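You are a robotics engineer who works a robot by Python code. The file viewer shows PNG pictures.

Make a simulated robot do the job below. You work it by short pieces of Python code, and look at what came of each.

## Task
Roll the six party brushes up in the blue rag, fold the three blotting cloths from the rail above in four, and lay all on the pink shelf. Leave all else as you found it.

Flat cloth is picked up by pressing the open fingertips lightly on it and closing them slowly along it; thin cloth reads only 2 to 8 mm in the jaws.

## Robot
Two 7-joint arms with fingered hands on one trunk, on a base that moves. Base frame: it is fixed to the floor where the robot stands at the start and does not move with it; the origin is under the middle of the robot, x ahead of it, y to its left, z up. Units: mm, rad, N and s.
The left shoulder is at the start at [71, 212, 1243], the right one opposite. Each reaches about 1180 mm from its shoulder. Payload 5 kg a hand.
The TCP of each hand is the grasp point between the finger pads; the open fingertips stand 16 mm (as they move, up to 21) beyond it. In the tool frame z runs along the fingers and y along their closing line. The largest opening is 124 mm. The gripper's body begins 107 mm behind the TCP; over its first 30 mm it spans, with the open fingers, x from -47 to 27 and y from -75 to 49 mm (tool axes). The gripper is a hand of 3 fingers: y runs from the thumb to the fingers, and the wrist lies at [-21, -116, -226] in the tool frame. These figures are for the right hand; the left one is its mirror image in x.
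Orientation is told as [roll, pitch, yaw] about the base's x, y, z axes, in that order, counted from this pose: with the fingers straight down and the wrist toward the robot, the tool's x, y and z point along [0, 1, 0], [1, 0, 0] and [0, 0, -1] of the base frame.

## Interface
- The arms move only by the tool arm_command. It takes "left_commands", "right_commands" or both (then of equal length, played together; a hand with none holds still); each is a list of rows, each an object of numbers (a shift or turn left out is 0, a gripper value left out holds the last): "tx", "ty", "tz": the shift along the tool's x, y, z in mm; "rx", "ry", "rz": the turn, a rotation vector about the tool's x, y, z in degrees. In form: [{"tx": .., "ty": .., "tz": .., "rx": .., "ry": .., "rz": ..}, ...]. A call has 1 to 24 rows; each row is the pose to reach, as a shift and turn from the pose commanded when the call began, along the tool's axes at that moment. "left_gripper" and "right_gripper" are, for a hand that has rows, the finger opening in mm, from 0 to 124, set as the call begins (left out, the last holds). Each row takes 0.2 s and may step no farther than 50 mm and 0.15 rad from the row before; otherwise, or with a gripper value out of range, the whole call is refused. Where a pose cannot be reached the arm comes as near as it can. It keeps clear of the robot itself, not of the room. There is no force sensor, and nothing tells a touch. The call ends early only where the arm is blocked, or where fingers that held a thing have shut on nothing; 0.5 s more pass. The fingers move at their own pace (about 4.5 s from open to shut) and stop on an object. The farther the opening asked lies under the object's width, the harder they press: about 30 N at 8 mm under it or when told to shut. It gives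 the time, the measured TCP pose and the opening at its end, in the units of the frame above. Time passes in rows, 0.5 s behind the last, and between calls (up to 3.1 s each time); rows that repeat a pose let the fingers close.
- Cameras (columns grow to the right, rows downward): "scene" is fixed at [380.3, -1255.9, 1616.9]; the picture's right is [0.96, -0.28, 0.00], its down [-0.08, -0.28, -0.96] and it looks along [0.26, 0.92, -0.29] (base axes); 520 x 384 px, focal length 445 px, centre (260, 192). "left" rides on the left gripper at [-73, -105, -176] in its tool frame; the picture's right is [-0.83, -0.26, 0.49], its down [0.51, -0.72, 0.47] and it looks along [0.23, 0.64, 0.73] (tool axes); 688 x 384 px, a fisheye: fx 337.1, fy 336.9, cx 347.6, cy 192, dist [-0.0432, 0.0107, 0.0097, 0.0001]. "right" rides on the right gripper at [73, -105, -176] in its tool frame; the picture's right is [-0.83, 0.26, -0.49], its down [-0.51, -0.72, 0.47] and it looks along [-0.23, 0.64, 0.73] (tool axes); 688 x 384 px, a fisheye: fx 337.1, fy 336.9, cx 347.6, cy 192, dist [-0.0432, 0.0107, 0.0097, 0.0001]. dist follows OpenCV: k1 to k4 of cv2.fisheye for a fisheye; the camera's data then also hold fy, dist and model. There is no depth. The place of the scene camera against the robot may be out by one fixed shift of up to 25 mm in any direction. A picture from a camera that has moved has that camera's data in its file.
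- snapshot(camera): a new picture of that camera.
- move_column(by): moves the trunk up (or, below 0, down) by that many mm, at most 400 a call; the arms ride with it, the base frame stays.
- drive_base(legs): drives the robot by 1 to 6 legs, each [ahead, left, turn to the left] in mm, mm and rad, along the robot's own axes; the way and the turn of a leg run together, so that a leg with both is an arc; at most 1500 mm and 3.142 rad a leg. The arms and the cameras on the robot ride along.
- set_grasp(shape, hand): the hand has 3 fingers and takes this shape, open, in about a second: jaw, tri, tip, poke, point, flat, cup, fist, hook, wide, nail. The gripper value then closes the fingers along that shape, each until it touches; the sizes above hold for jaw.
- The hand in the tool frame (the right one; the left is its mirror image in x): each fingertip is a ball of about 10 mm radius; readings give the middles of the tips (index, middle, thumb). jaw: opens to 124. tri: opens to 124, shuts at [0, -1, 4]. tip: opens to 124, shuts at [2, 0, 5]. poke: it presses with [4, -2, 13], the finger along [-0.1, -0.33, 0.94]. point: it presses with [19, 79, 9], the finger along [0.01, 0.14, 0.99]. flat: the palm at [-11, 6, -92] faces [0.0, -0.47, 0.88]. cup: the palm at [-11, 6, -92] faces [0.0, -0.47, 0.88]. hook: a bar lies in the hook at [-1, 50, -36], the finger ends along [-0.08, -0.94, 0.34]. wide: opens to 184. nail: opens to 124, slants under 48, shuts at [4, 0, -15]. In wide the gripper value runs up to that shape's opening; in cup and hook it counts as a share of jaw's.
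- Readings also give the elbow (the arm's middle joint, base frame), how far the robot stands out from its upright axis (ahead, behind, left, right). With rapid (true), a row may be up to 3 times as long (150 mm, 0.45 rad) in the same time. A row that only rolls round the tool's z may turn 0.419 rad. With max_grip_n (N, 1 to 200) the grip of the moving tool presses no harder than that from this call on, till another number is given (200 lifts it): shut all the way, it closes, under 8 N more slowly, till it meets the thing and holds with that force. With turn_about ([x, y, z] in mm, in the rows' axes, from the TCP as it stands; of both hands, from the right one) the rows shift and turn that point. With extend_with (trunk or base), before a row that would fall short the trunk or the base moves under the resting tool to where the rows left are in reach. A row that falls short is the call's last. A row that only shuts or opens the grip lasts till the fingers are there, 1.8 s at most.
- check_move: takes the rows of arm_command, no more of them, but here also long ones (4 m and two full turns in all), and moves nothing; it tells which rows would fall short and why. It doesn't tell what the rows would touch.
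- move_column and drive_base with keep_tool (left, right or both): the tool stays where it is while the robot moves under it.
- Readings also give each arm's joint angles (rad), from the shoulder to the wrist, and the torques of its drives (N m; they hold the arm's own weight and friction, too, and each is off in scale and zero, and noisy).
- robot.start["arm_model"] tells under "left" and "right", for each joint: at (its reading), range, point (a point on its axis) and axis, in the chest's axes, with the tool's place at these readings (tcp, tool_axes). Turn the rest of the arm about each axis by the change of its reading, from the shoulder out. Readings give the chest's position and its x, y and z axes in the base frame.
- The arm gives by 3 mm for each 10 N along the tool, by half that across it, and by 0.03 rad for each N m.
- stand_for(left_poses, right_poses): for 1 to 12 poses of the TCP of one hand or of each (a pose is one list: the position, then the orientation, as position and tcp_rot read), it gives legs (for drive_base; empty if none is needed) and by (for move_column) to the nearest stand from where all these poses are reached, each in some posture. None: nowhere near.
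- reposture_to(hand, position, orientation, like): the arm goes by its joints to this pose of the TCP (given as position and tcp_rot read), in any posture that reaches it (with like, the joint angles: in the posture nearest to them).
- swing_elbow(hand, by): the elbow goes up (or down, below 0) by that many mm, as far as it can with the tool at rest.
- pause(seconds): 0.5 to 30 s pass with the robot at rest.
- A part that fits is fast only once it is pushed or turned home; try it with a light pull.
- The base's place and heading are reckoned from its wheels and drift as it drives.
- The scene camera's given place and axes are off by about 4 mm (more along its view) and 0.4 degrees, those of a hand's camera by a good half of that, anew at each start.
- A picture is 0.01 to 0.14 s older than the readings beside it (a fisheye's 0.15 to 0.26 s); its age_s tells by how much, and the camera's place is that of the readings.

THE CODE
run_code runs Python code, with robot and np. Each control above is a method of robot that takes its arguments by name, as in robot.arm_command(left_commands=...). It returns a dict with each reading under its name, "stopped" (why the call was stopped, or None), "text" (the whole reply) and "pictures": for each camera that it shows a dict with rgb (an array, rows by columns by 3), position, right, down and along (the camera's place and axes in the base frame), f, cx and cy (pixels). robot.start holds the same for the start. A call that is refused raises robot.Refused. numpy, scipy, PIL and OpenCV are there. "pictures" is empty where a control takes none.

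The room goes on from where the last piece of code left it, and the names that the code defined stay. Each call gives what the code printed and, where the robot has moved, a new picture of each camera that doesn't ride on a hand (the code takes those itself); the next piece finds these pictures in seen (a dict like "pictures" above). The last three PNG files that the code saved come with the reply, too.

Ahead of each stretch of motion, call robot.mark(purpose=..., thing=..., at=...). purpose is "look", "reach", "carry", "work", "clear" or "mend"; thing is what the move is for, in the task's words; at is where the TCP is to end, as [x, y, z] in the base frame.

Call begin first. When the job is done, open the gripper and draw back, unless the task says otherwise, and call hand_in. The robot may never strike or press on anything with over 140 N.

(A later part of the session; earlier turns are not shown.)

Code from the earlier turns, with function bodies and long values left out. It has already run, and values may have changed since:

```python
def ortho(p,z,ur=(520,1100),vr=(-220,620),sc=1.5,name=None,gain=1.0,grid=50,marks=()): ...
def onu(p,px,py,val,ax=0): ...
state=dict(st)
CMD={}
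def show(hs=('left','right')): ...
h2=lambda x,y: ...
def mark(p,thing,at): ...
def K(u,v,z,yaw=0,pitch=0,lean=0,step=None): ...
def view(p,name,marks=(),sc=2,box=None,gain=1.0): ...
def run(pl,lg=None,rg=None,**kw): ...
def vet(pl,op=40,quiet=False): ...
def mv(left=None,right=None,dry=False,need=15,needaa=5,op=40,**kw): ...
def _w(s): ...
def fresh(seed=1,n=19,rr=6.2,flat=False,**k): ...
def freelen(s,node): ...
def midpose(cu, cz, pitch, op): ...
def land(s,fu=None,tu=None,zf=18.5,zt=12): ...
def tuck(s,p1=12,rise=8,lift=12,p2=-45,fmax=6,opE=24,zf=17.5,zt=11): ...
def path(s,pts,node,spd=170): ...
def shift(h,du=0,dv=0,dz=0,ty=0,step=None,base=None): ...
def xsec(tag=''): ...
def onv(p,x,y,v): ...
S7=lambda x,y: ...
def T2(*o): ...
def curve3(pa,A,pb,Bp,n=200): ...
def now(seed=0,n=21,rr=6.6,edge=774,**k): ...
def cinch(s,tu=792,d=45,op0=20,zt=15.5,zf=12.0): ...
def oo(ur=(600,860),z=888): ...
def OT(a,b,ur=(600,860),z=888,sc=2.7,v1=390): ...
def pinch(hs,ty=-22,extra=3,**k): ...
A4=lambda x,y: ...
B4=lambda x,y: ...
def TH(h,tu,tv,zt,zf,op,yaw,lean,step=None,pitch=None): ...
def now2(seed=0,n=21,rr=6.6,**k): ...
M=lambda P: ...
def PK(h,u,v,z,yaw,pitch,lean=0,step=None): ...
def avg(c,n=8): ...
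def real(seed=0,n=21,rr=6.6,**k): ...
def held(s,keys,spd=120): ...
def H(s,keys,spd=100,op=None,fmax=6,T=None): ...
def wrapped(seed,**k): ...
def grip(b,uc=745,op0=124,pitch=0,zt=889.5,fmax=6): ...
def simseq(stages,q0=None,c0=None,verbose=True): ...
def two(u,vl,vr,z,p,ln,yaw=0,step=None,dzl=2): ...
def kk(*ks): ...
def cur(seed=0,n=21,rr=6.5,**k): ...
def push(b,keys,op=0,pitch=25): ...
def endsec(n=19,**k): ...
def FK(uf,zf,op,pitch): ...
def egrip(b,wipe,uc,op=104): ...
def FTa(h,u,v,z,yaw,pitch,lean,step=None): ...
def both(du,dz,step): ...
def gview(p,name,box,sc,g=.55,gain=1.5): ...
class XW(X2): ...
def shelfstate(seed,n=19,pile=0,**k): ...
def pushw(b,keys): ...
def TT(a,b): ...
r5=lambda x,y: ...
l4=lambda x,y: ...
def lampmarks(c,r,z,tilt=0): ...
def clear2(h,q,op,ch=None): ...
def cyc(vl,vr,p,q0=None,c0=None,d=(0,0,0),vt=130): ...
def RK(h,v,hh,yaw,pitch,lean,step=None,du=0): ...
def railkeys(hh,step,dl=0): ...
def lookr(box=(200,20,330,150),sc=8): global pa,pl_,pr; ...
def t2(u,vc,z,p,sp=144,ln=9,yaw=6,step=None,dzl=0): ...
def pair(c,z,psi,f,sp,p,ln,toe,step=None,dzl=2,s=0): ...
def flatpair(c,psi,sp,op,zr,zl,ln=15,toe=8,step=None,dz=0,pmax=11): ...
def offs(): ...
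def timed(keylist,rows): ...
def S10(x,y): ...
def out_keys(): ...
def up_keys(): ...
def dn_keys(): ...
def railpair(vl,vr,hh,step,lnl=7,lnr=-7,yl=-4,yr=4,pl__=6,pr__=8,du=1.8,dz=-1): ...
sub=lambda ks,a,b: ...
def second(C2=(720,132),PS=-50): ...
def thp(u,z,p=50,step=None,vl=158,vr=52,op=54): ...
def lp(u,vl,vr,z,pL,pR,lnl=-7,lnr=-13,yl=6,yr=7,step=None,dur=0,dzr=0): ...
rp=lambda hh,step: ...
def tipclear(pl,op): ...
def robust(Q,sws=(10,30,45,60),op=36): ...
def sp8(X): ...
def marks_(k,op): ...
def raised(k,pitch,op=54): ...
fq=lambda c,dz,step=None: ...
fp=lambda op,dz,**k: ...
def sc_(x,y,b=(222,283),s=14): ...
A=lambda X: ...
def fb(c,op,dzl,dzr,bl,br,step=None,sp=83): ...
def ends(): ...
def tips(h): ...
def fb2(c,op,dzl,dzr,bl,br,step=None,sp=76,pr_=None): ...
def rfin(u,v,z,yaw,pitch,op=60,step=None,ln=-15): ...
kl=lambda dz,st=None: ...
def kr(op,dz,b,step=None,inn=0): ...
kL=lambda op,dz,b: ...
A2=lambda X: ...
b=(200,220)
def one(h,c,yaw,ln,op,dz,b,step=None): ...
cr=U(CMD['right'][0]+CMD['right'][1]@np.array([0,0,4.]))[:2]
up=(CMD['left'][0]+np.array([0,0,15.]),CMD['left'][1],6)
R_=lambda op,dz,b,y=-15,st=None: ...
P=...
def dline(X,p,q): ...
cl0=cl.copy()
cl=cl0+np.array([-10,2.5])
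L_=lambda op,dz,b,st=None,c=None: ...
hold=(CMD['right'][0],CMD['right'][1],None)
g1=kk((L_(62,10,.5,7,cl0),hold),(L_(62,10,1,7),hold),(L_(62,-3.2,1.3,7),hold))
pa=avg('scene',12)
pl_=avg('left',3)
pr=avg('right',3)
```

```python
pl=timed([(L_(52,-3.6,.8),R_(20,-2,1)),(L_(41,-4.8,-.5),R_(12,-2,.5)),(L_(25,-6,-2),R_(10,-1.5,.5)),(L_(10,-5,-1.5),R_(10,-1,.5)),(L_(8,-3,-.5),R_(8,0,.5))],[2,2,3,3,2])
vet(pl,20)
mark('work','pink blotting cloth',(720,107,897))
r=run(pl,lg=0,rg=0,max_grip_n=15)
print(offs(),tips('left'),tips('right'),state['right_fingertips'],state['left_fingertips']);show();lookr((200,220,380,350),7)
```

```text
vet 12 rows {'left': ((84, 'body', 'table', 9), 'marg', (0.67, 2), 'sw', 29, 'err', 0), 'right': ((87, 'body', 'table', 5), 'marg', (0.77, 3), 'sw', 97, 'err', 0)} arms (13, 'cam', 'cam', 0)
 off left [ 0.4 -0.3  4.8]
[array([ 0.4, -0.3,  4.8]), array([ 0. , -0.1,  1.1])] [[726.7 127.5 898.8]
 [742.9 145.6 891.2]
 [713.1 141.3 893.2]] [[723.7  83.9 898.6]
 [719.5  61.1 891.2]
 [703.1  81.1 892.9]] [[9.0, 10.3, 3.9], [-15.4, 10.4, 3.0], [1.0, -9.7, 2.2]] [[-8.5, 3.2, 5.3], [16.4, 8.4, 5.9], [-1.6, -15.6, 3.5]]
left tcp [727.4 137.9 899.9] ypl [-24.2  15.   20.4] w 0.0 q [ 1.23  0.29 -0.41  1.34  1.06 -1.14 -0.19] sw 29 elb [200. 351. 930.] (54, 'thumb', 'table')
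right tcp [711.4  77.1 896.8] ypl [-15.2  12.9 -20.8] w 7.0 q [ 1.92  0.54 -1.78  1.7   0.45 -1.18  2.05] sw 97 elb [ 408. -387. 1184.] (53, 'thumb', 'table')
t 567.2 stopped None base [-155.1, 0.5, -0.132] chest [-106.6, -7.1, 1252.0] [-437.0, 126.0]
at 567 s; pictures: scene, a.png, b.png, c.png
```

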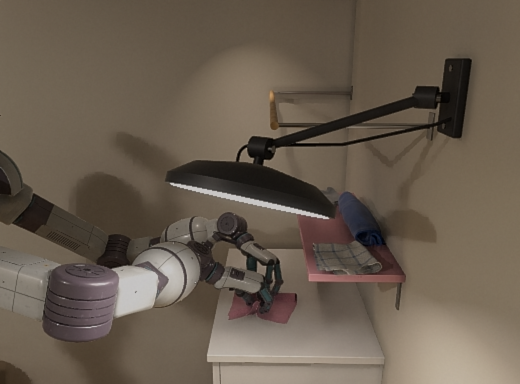

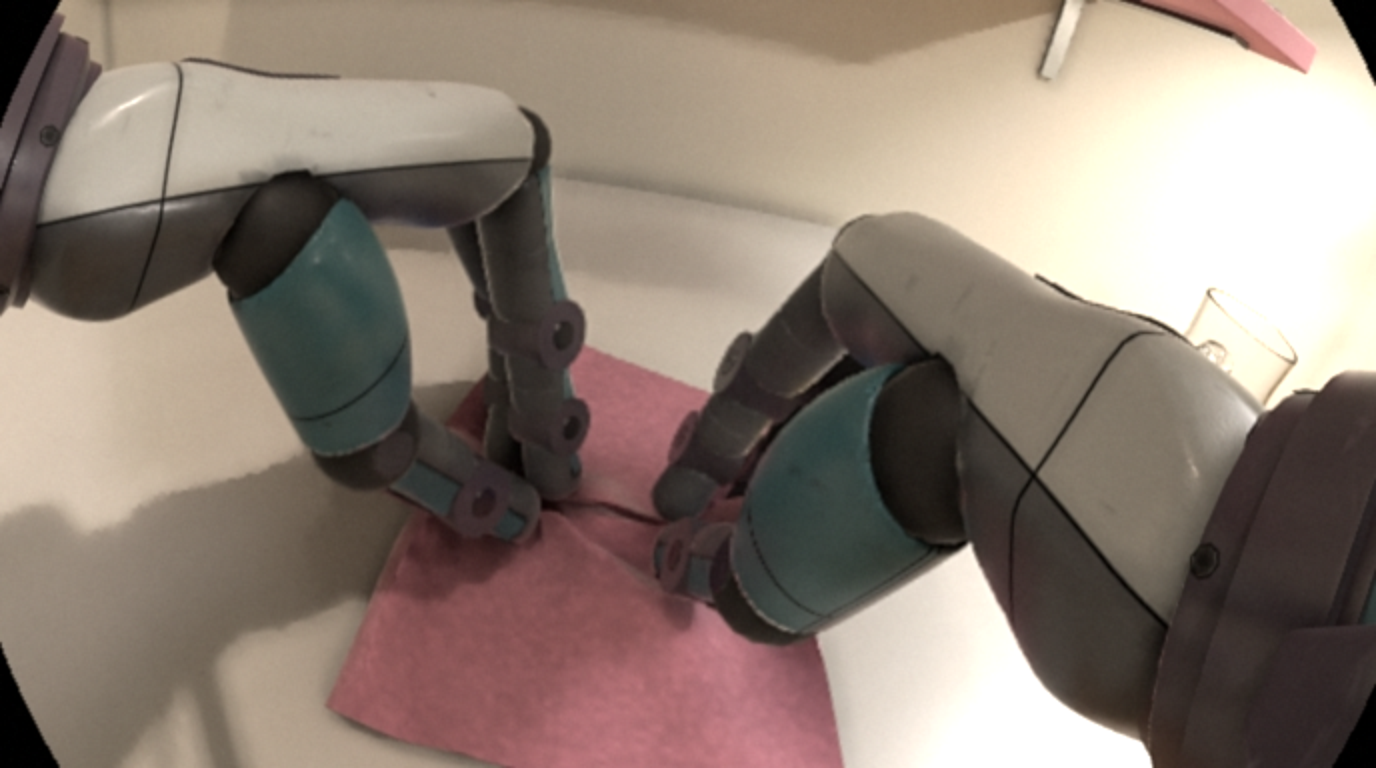

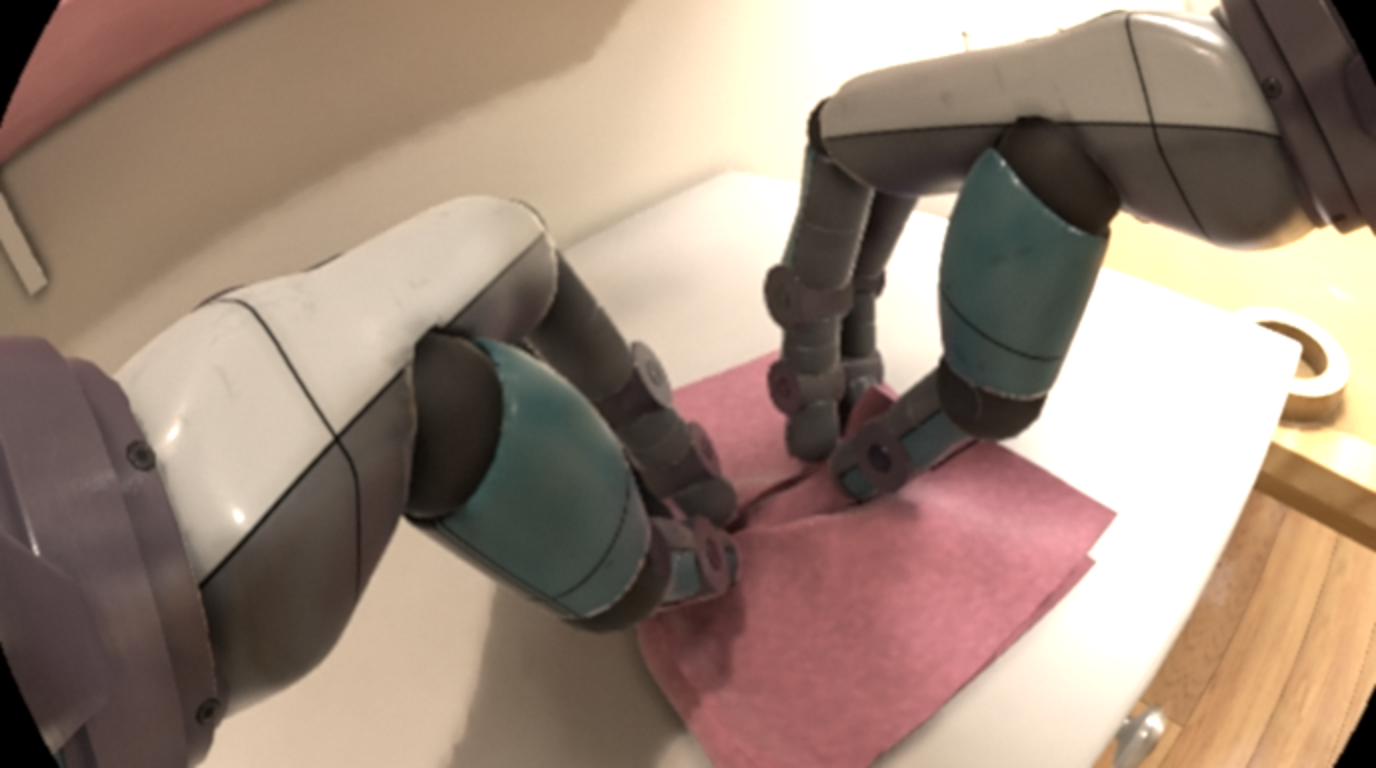

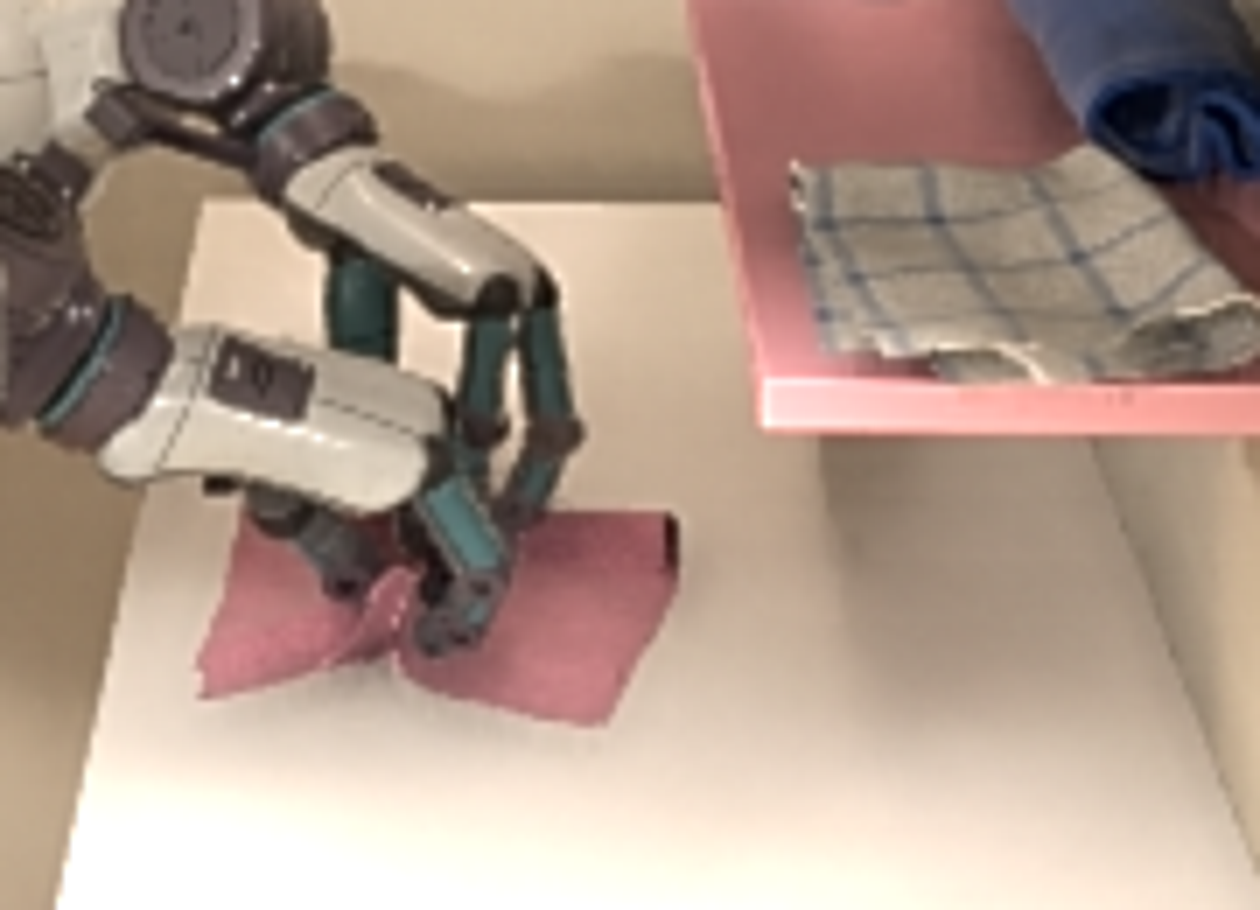

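```python
P={nm:X for nm,X in (('topleft',onu(pl_,*h2(1116,514),879,2)),('botleft',onu(pl_,*h2(1096,562),879,2)),('foldleft',onu(pr,*h2(327,706),885,2)),('topright',onu(pa,*sc_(603,725,b,7),879,2)),('foldright',onu(pa,*sc_(675,513,b,7),896,2)))}
for nm,X in P.items(): print(nm,X.round())
C6=(719.5,107.5)
ks=kk((K(727.3,138,915,-24,15,20.5,7),K(711.4,77.1,913,-14,13.5,-20.5,7)),(K(727.3,138.5,950,-24,16,20,13),K(711.4,76.6,948,-10,16,-20,13)))
mark('work','pink blotting cloth',(720,107,949))
r=mv(**ks,op=10,smooth=1)
show();lookr((200,220,380,350),7)
```

```text
topleft [625.  34. 879.]
botleft [621.  56. 879.]
foldleft [637. 180. 885.]
topright [790.  14. 879.]
foldright [827. 153. 896.]
 vet 7 rows {'left': ((81, 'palm', 'shelf', 6), 'marg', (0.69, 2), 'sw', 29, 'err', 0), 'right': ((91, 'body', 'table', 0), 'marg', (0.76, 4), 'sw', 97, 'err', 0)} arms (18, 'cam', 'cam', 0)
left tcp [728.6 138.5 949.5] ypl [-23.8  15.9  20. ] w 0.0 q [ 1.26  0.3  -0.41  1.4   1.04 -1.18 -0.12] sw 29 elb [210. 358. 944.] (81, 'palm', 'shelf')
right tcp [711.5  76.3 947.8] ypl [-10.2  15.7 -20.2] w 4.8 q [ 2.    0.58 -1.79  1.76  0.47 -1.14  1.97] sw 98 elb [ 406. -403. 1217.] (101, 'thumb', 'table')
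t 569.3 stopped None base [-155.2, 0.6, -0.132] chest [-105.5, -7.0, 1252.0] [-437.0, 126.0]
at 569 s; pictures: scene, a.png, b.png, c.png
```

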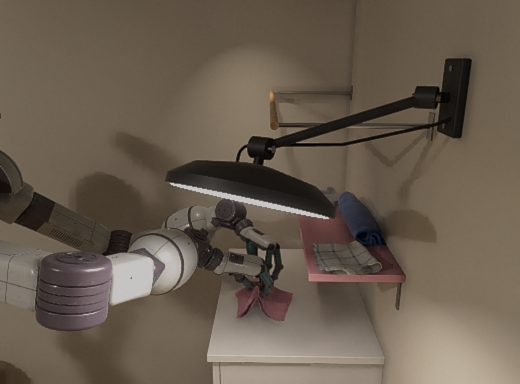

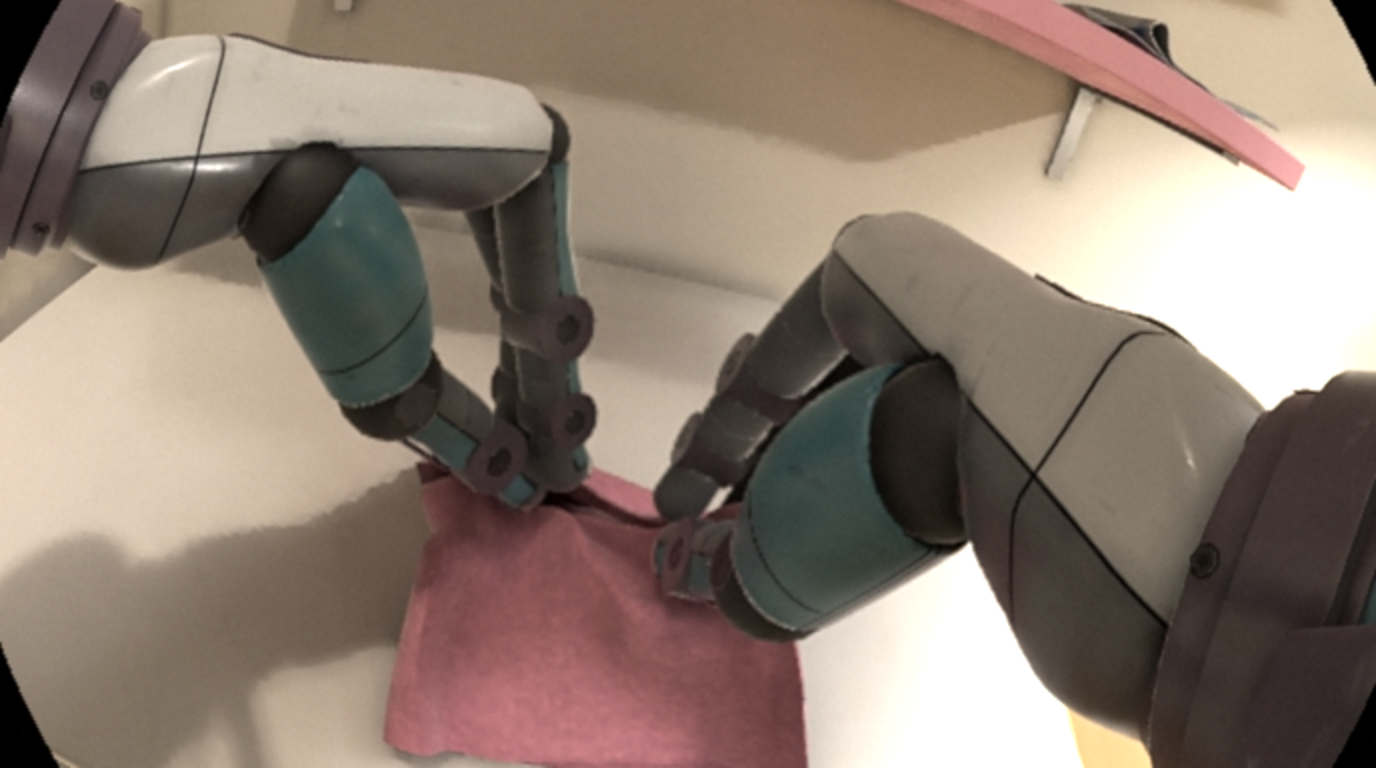

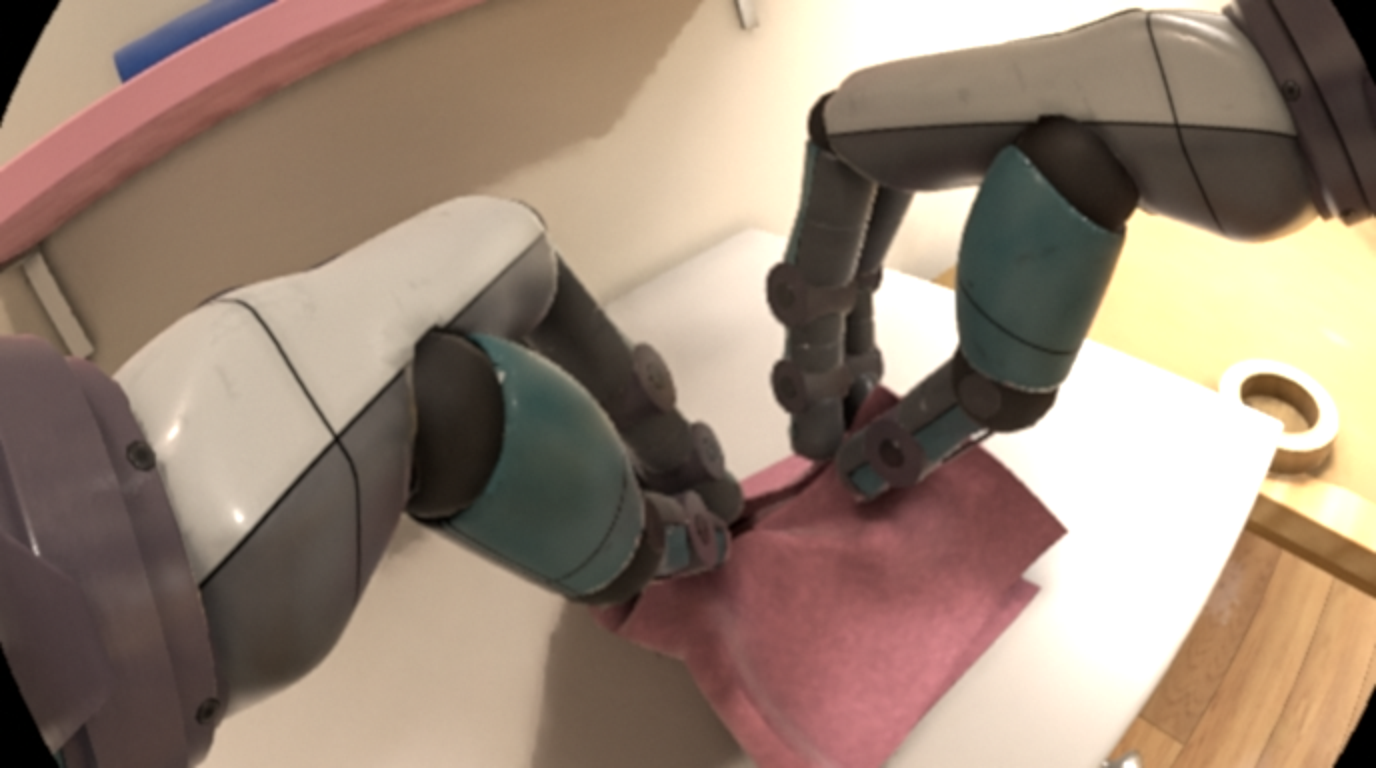

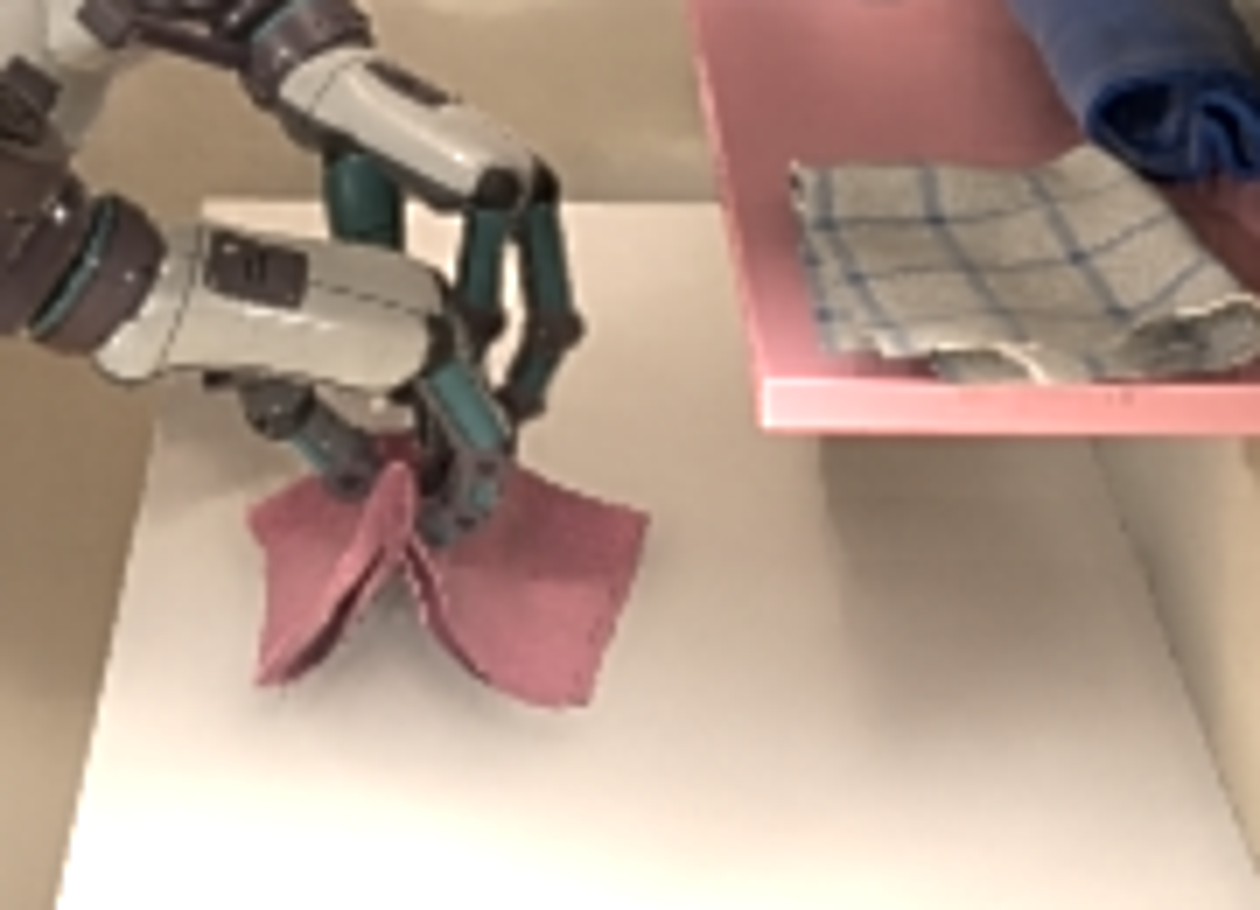

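```python
VS=95;SP=65
ks=kk(pair((714,108),990,-13,0,SP,20,19.5,8,20),pair((704,104),1060,-8,0,SP,30,19,9,28),pair((708,98),1145,-2,0,SP,45,18,11,32),pair((745,VS),1198,0,0,SP,54,17,12,30),pair((765,VS),1200,0,0,SP,55,17,12,26))
pl,Q=mv(**ks,op=10,dry=True)
k2=kk(pair((830,VS),1200,0,0,SP,55,17,12,24),pair((885,VS),1190,0,0,SP,54,17,12,18),pair((922,VS),1177,0,0,SP,50,17,12,13))
simseq([(ks,10,(0,0,0)),(k2,10,(0,0,0))]);
```

```text
vet 12 rows {'left': ((77, 'palm', 'shelf', 1), 'marg', (0.63, 2), 'sw', 20, 'err', 0), 'right': ((90, 'fore', 'lamp', 11), 'marg', (0.56, 4), 'sw', 96, 'err', 0)} arms (30, 'cam', 'cam', 0)
 check: every row is in reach
left fingertips at the last pose, as now bent (base frame): [[766.0, -116.0, 1203.0], [785.0, -98.0, 1200.0], [768.0, -104.0, 1193.0]]
right fingertips at the last pose, as now bent (base frame): [[758.0, -159.0, 1207.0], [761.0, -181.0, 1203.0], [746.0, -165.0, 1191.0]]
   left 12 (77, 'palm', 'shelf', 1) marg (0.63, 2) sw 20 err 0 [ 1.26  0.23 -0.28  1.67  0.8  -0.74 -0.03]
   right 12 (90, 'fore', 'lamp', 11) marg (0.55, 4) sw 96 err 0 [ 2.12  0.75 -1.71  1.82 -0.14 -0.81  1.93]
   arms (30, 'cam', 'cam')
   left 10 (30, 'thumb', 'shelf', 9) marg (0.53, 2) sw 22 err 0 [ 1.55  0.13 -0.37  1.05  1.04 -0.6  -0.33]
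   right 10 (28, 'thumb', 'shelf', 9) marg (0.72, 4) sw 99 err 0 [ 2.12  0.56 -1.75  1.3  -0.06 -0.46  1.96]
   arms (62, 'cam', 'cam')
at 569 s; pictures: scene
```

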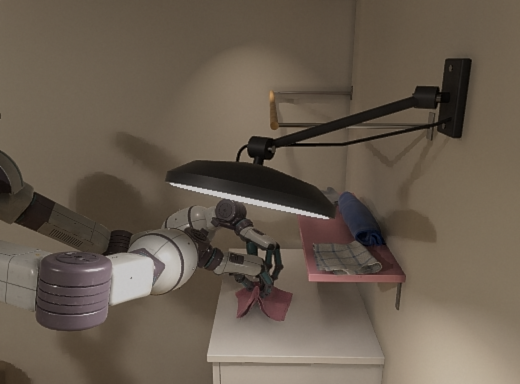

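```python
ks=kk(pair((714,108),990,-13,0,SP,20,19,7,20),pair((704,104),1060,-8,0,SP,30,18,7.5,28),pair((708,98),1145,-2,0,SP,45,16.5,8,32),pair((745,VS),1198,0,0,SP,54,15.5,8.5,30),pair((765,VS),1200,0,0,SP,55,15.5,8.5,26))
mark('carry','pink blotting cloth',(765,VS,1200))
r=mv(**ks,op=10)
show();lookr((230,180,400,310),7)
```

```text
vet 12 rows {'left': ((78, 'palm', 'shelf', 1), 'marg', (0.61, 2), 'sw', 20, 'err', 0), 'right': ((96, 'elbow', 'lamp', 2), 'marg', (0.55, 4), 'sw', 98, 'err', 0)} arms (26, 'cam', 'cam', 2)
left tcp [ 765.7  127.3 1201.4] ypl [-8.5 54.6 15.5] w 0.0 q [ 1.25  0.21 -0.3   1.7   0.62 -0.75  0.09] sw 21 elb [220. 322. 935.] (124, 'thumb', 'shelf')
right tcp [ 765.6   61.9 1199.8] ypl [  9.   54.7 -15.2] w 4.8 q [ 2.14  0.72 -1.74  1.83 -0.1  -0.92  1.91] sw 97 elb [ 379. -464. 1278.] (123, 'thumb', 'shelf')
t 572.2 stopped None base [-155.2, 0.6, -0.132] chest [-105.9, -7.0, 1252.8] [-437.0, 126.0]
at 573 s; pictures: scene, a.png, b.png, c.png
```

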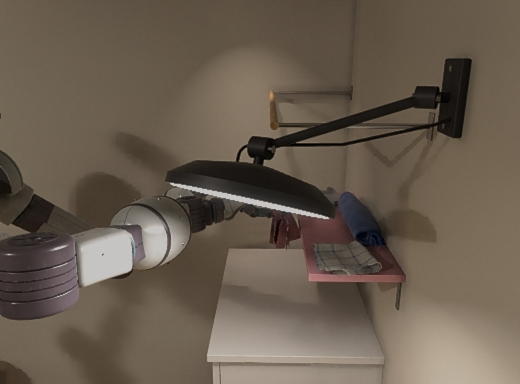

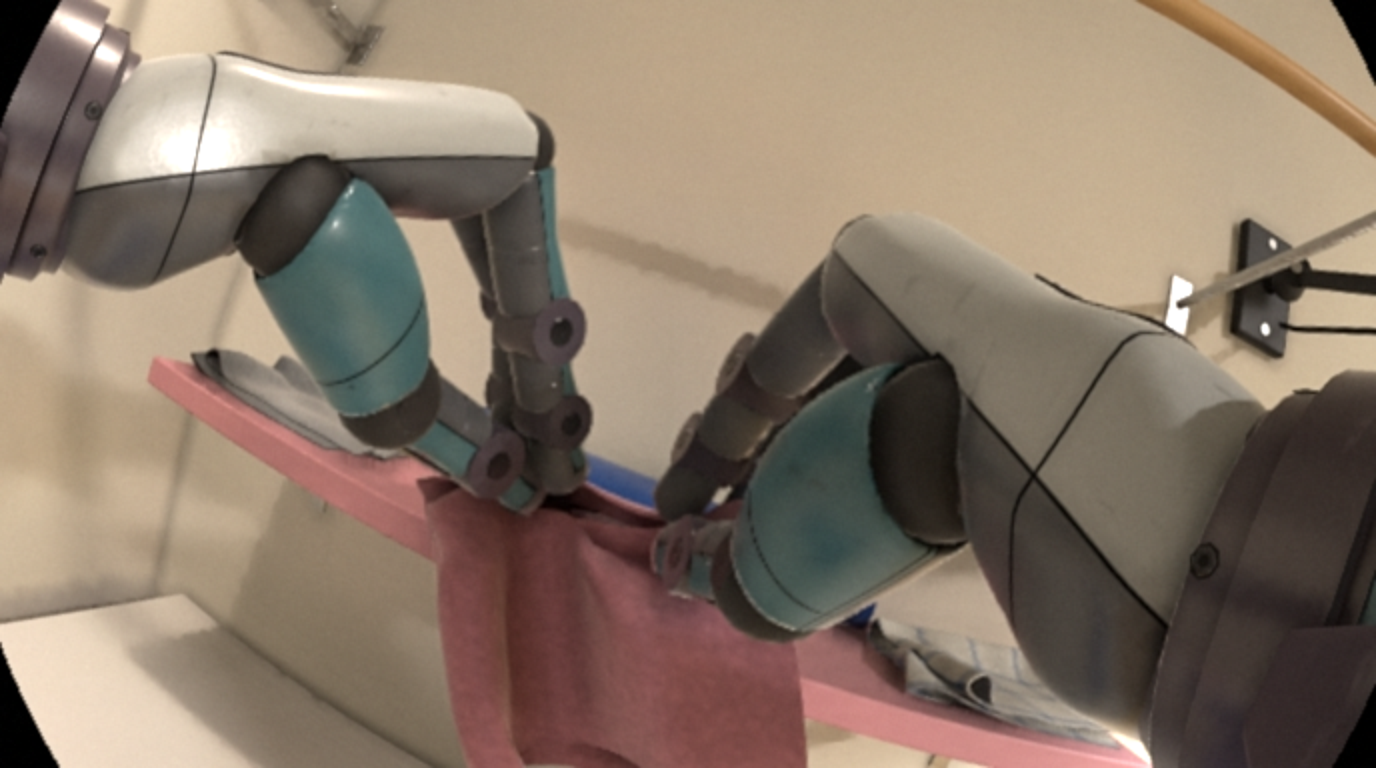

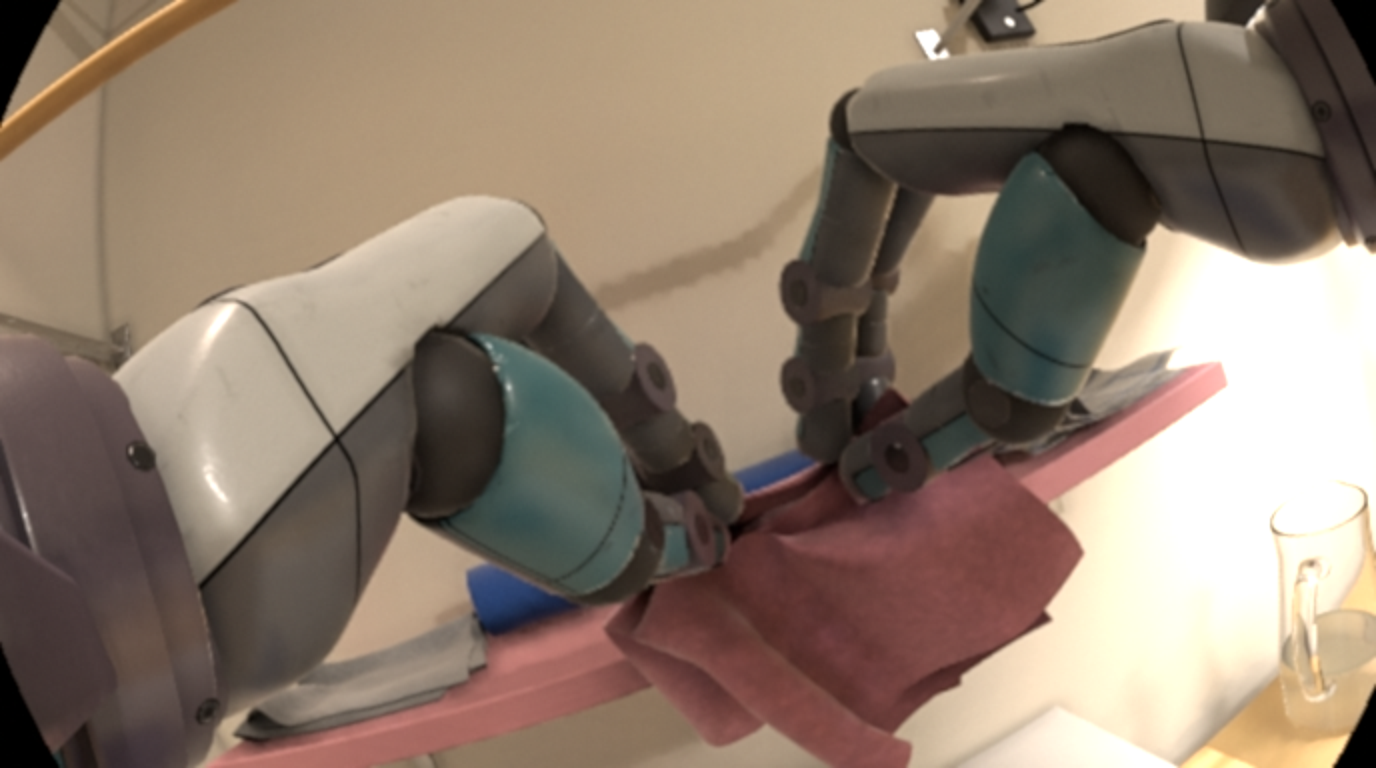

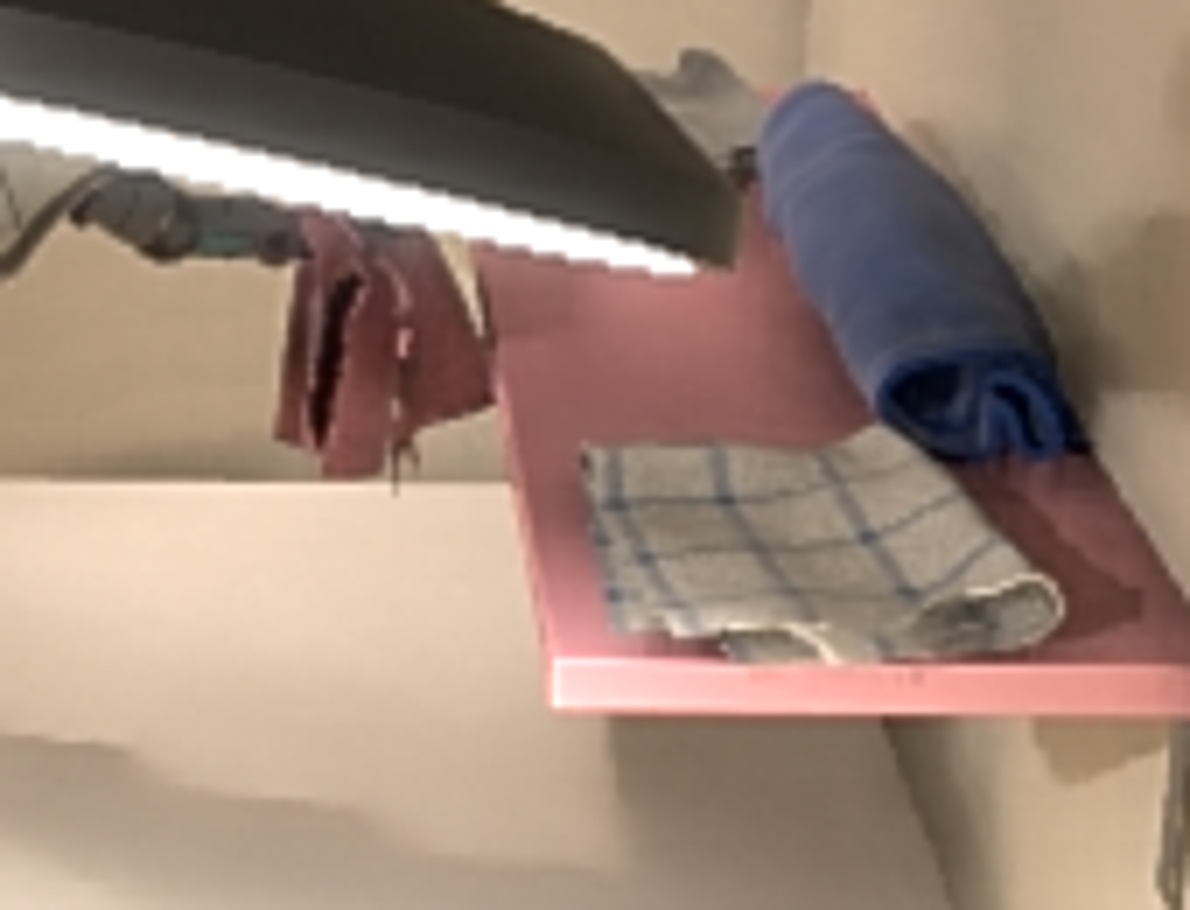

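```python
SP=67
k2=kk(pair((830,VS),1200,0,0,SP,55,15.5,8.5,20),pair((885,VS),1190,0,0,SP,54,15.5,8.5,16),pair((918,VS),1178,0,0,SP,50,15.5,8.5,12))
mark('carry','pink blotting cloth',(918,VS,1178))
r=mv(**k2,op=10)
show();lookr((280,170,410,290),8)
```

```text
vet 12 rows {'left': ((32, 'thumb', 'shelf', 10), 'marg', (0.54, 2), 'sw', 24, 'err', 0), 'right': ((30, 'thumb', 'shelf', 10), 'marg', (0.69, 4), 'sw', 99, 'err', 0)} arms (27, 'cam', 'cam', 0)
left tcp [ 918.9  128.  1178.9] ypl [-8.6 49.8 15.6] w 0.0 q [ 1.56  0.21 -0.55  1.12  0.88 -0.51 -0.03] sw 33 elb [ 298.  327. 1055.] (32, 'thumb', 'shelf')
right tcp [ 918.8   61.2 1177.7] ypl [  8.7  50.1 -15.3] w 4.8 q [ 2.14  0.55 -1.78  1.34 -0.02 -0.58  1.93] sw 100 elb [ 410. -387. 1278.] (30, 'thumb', 'shelf')
t 575.8 stopped None base [-155.2, 0.6, -0.132] chest [-105.6, -7.2, 1252.3] [-437.0, 126.0]
at 576 s; pictures: scene, a.png, b.png, c.png
```

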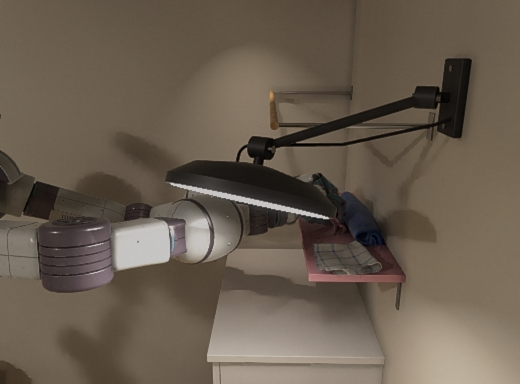

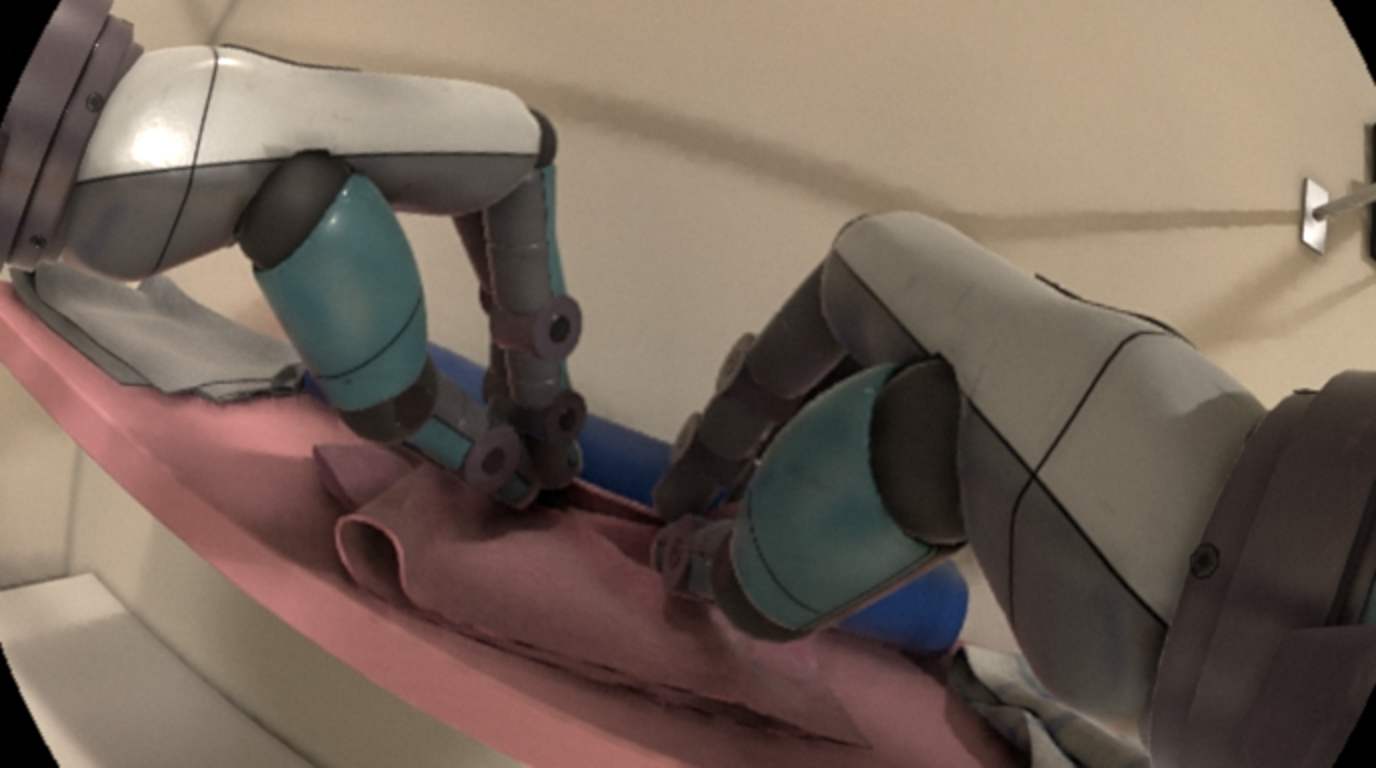

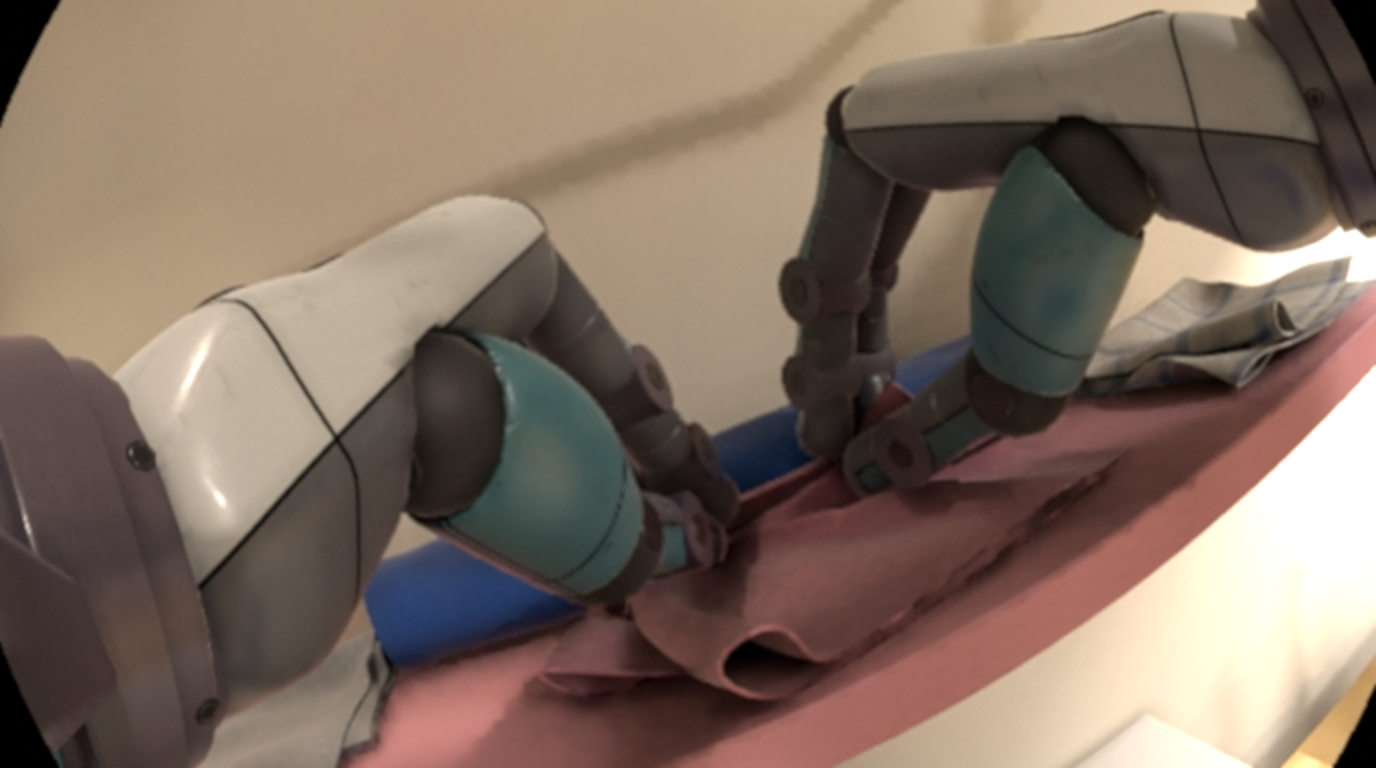

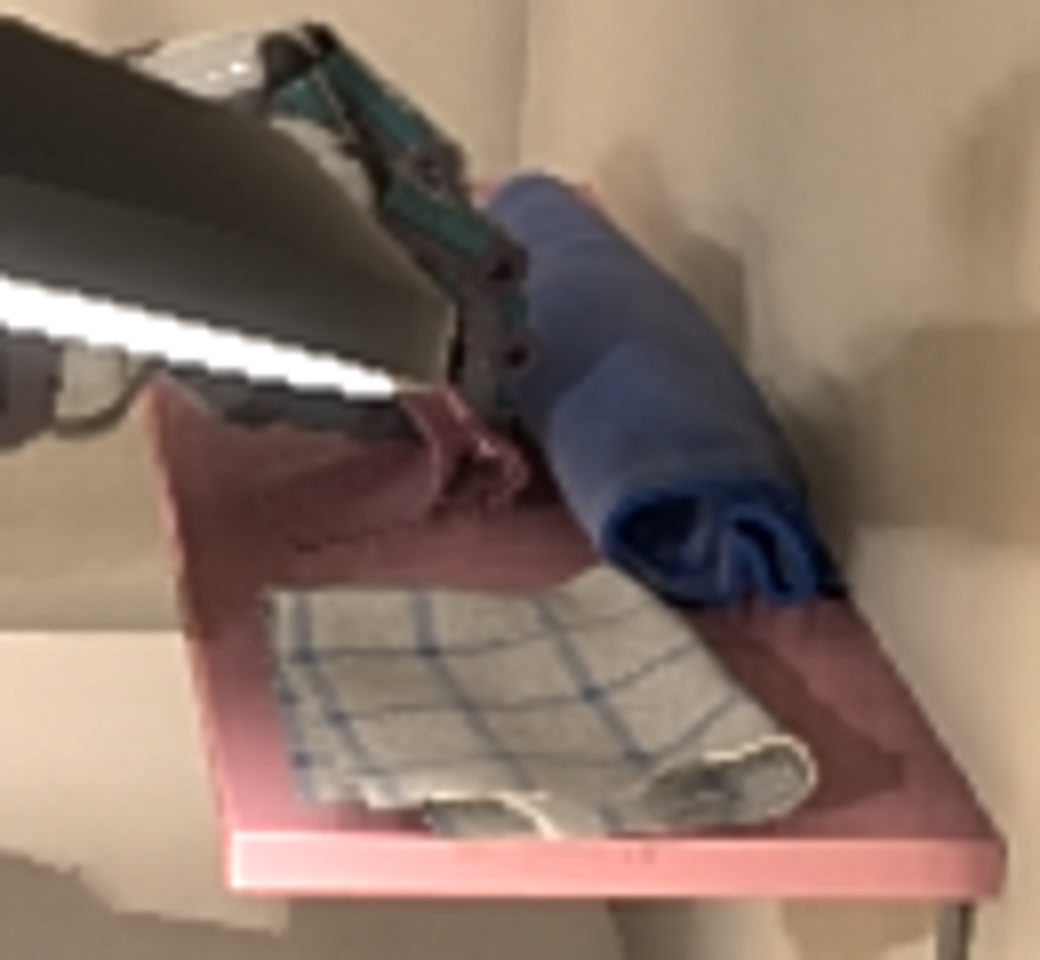

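```python
print('bottom fold corner',TT((314,447),(539,677)))
print('top fold corner',TT((338,525),(722,672)),TT((358,515),(770,627)))
print('top right',TT((872,748),(1130,452)))
pr=avg('right',8);pl_=avg('left',8);pa=avg('scene',24)
view(pr,'a.png',sc=5,box=(140,200,460,384),gain=2.3);view(pl_,'b.png',sc=5,box=(255,180,580,370),gain=2.3);view(pa,'c.png',sc=20,box=(300,205,360,250),gain=3)
```

```text
bottom fold corner (array([ 885.,  185., 1156.]), array([0.2, 0.2]))
top fold corner (array([ 837.,  137., 1159.]), array([0., 0.])) (array([ 826.,  125., 1170.]), array([0., 0.]))
top right (array([ 870.,   -8., 1148.]), array([0.8, 0.8]))
at 576 s; pictures: a.png, b.png, c.png
```

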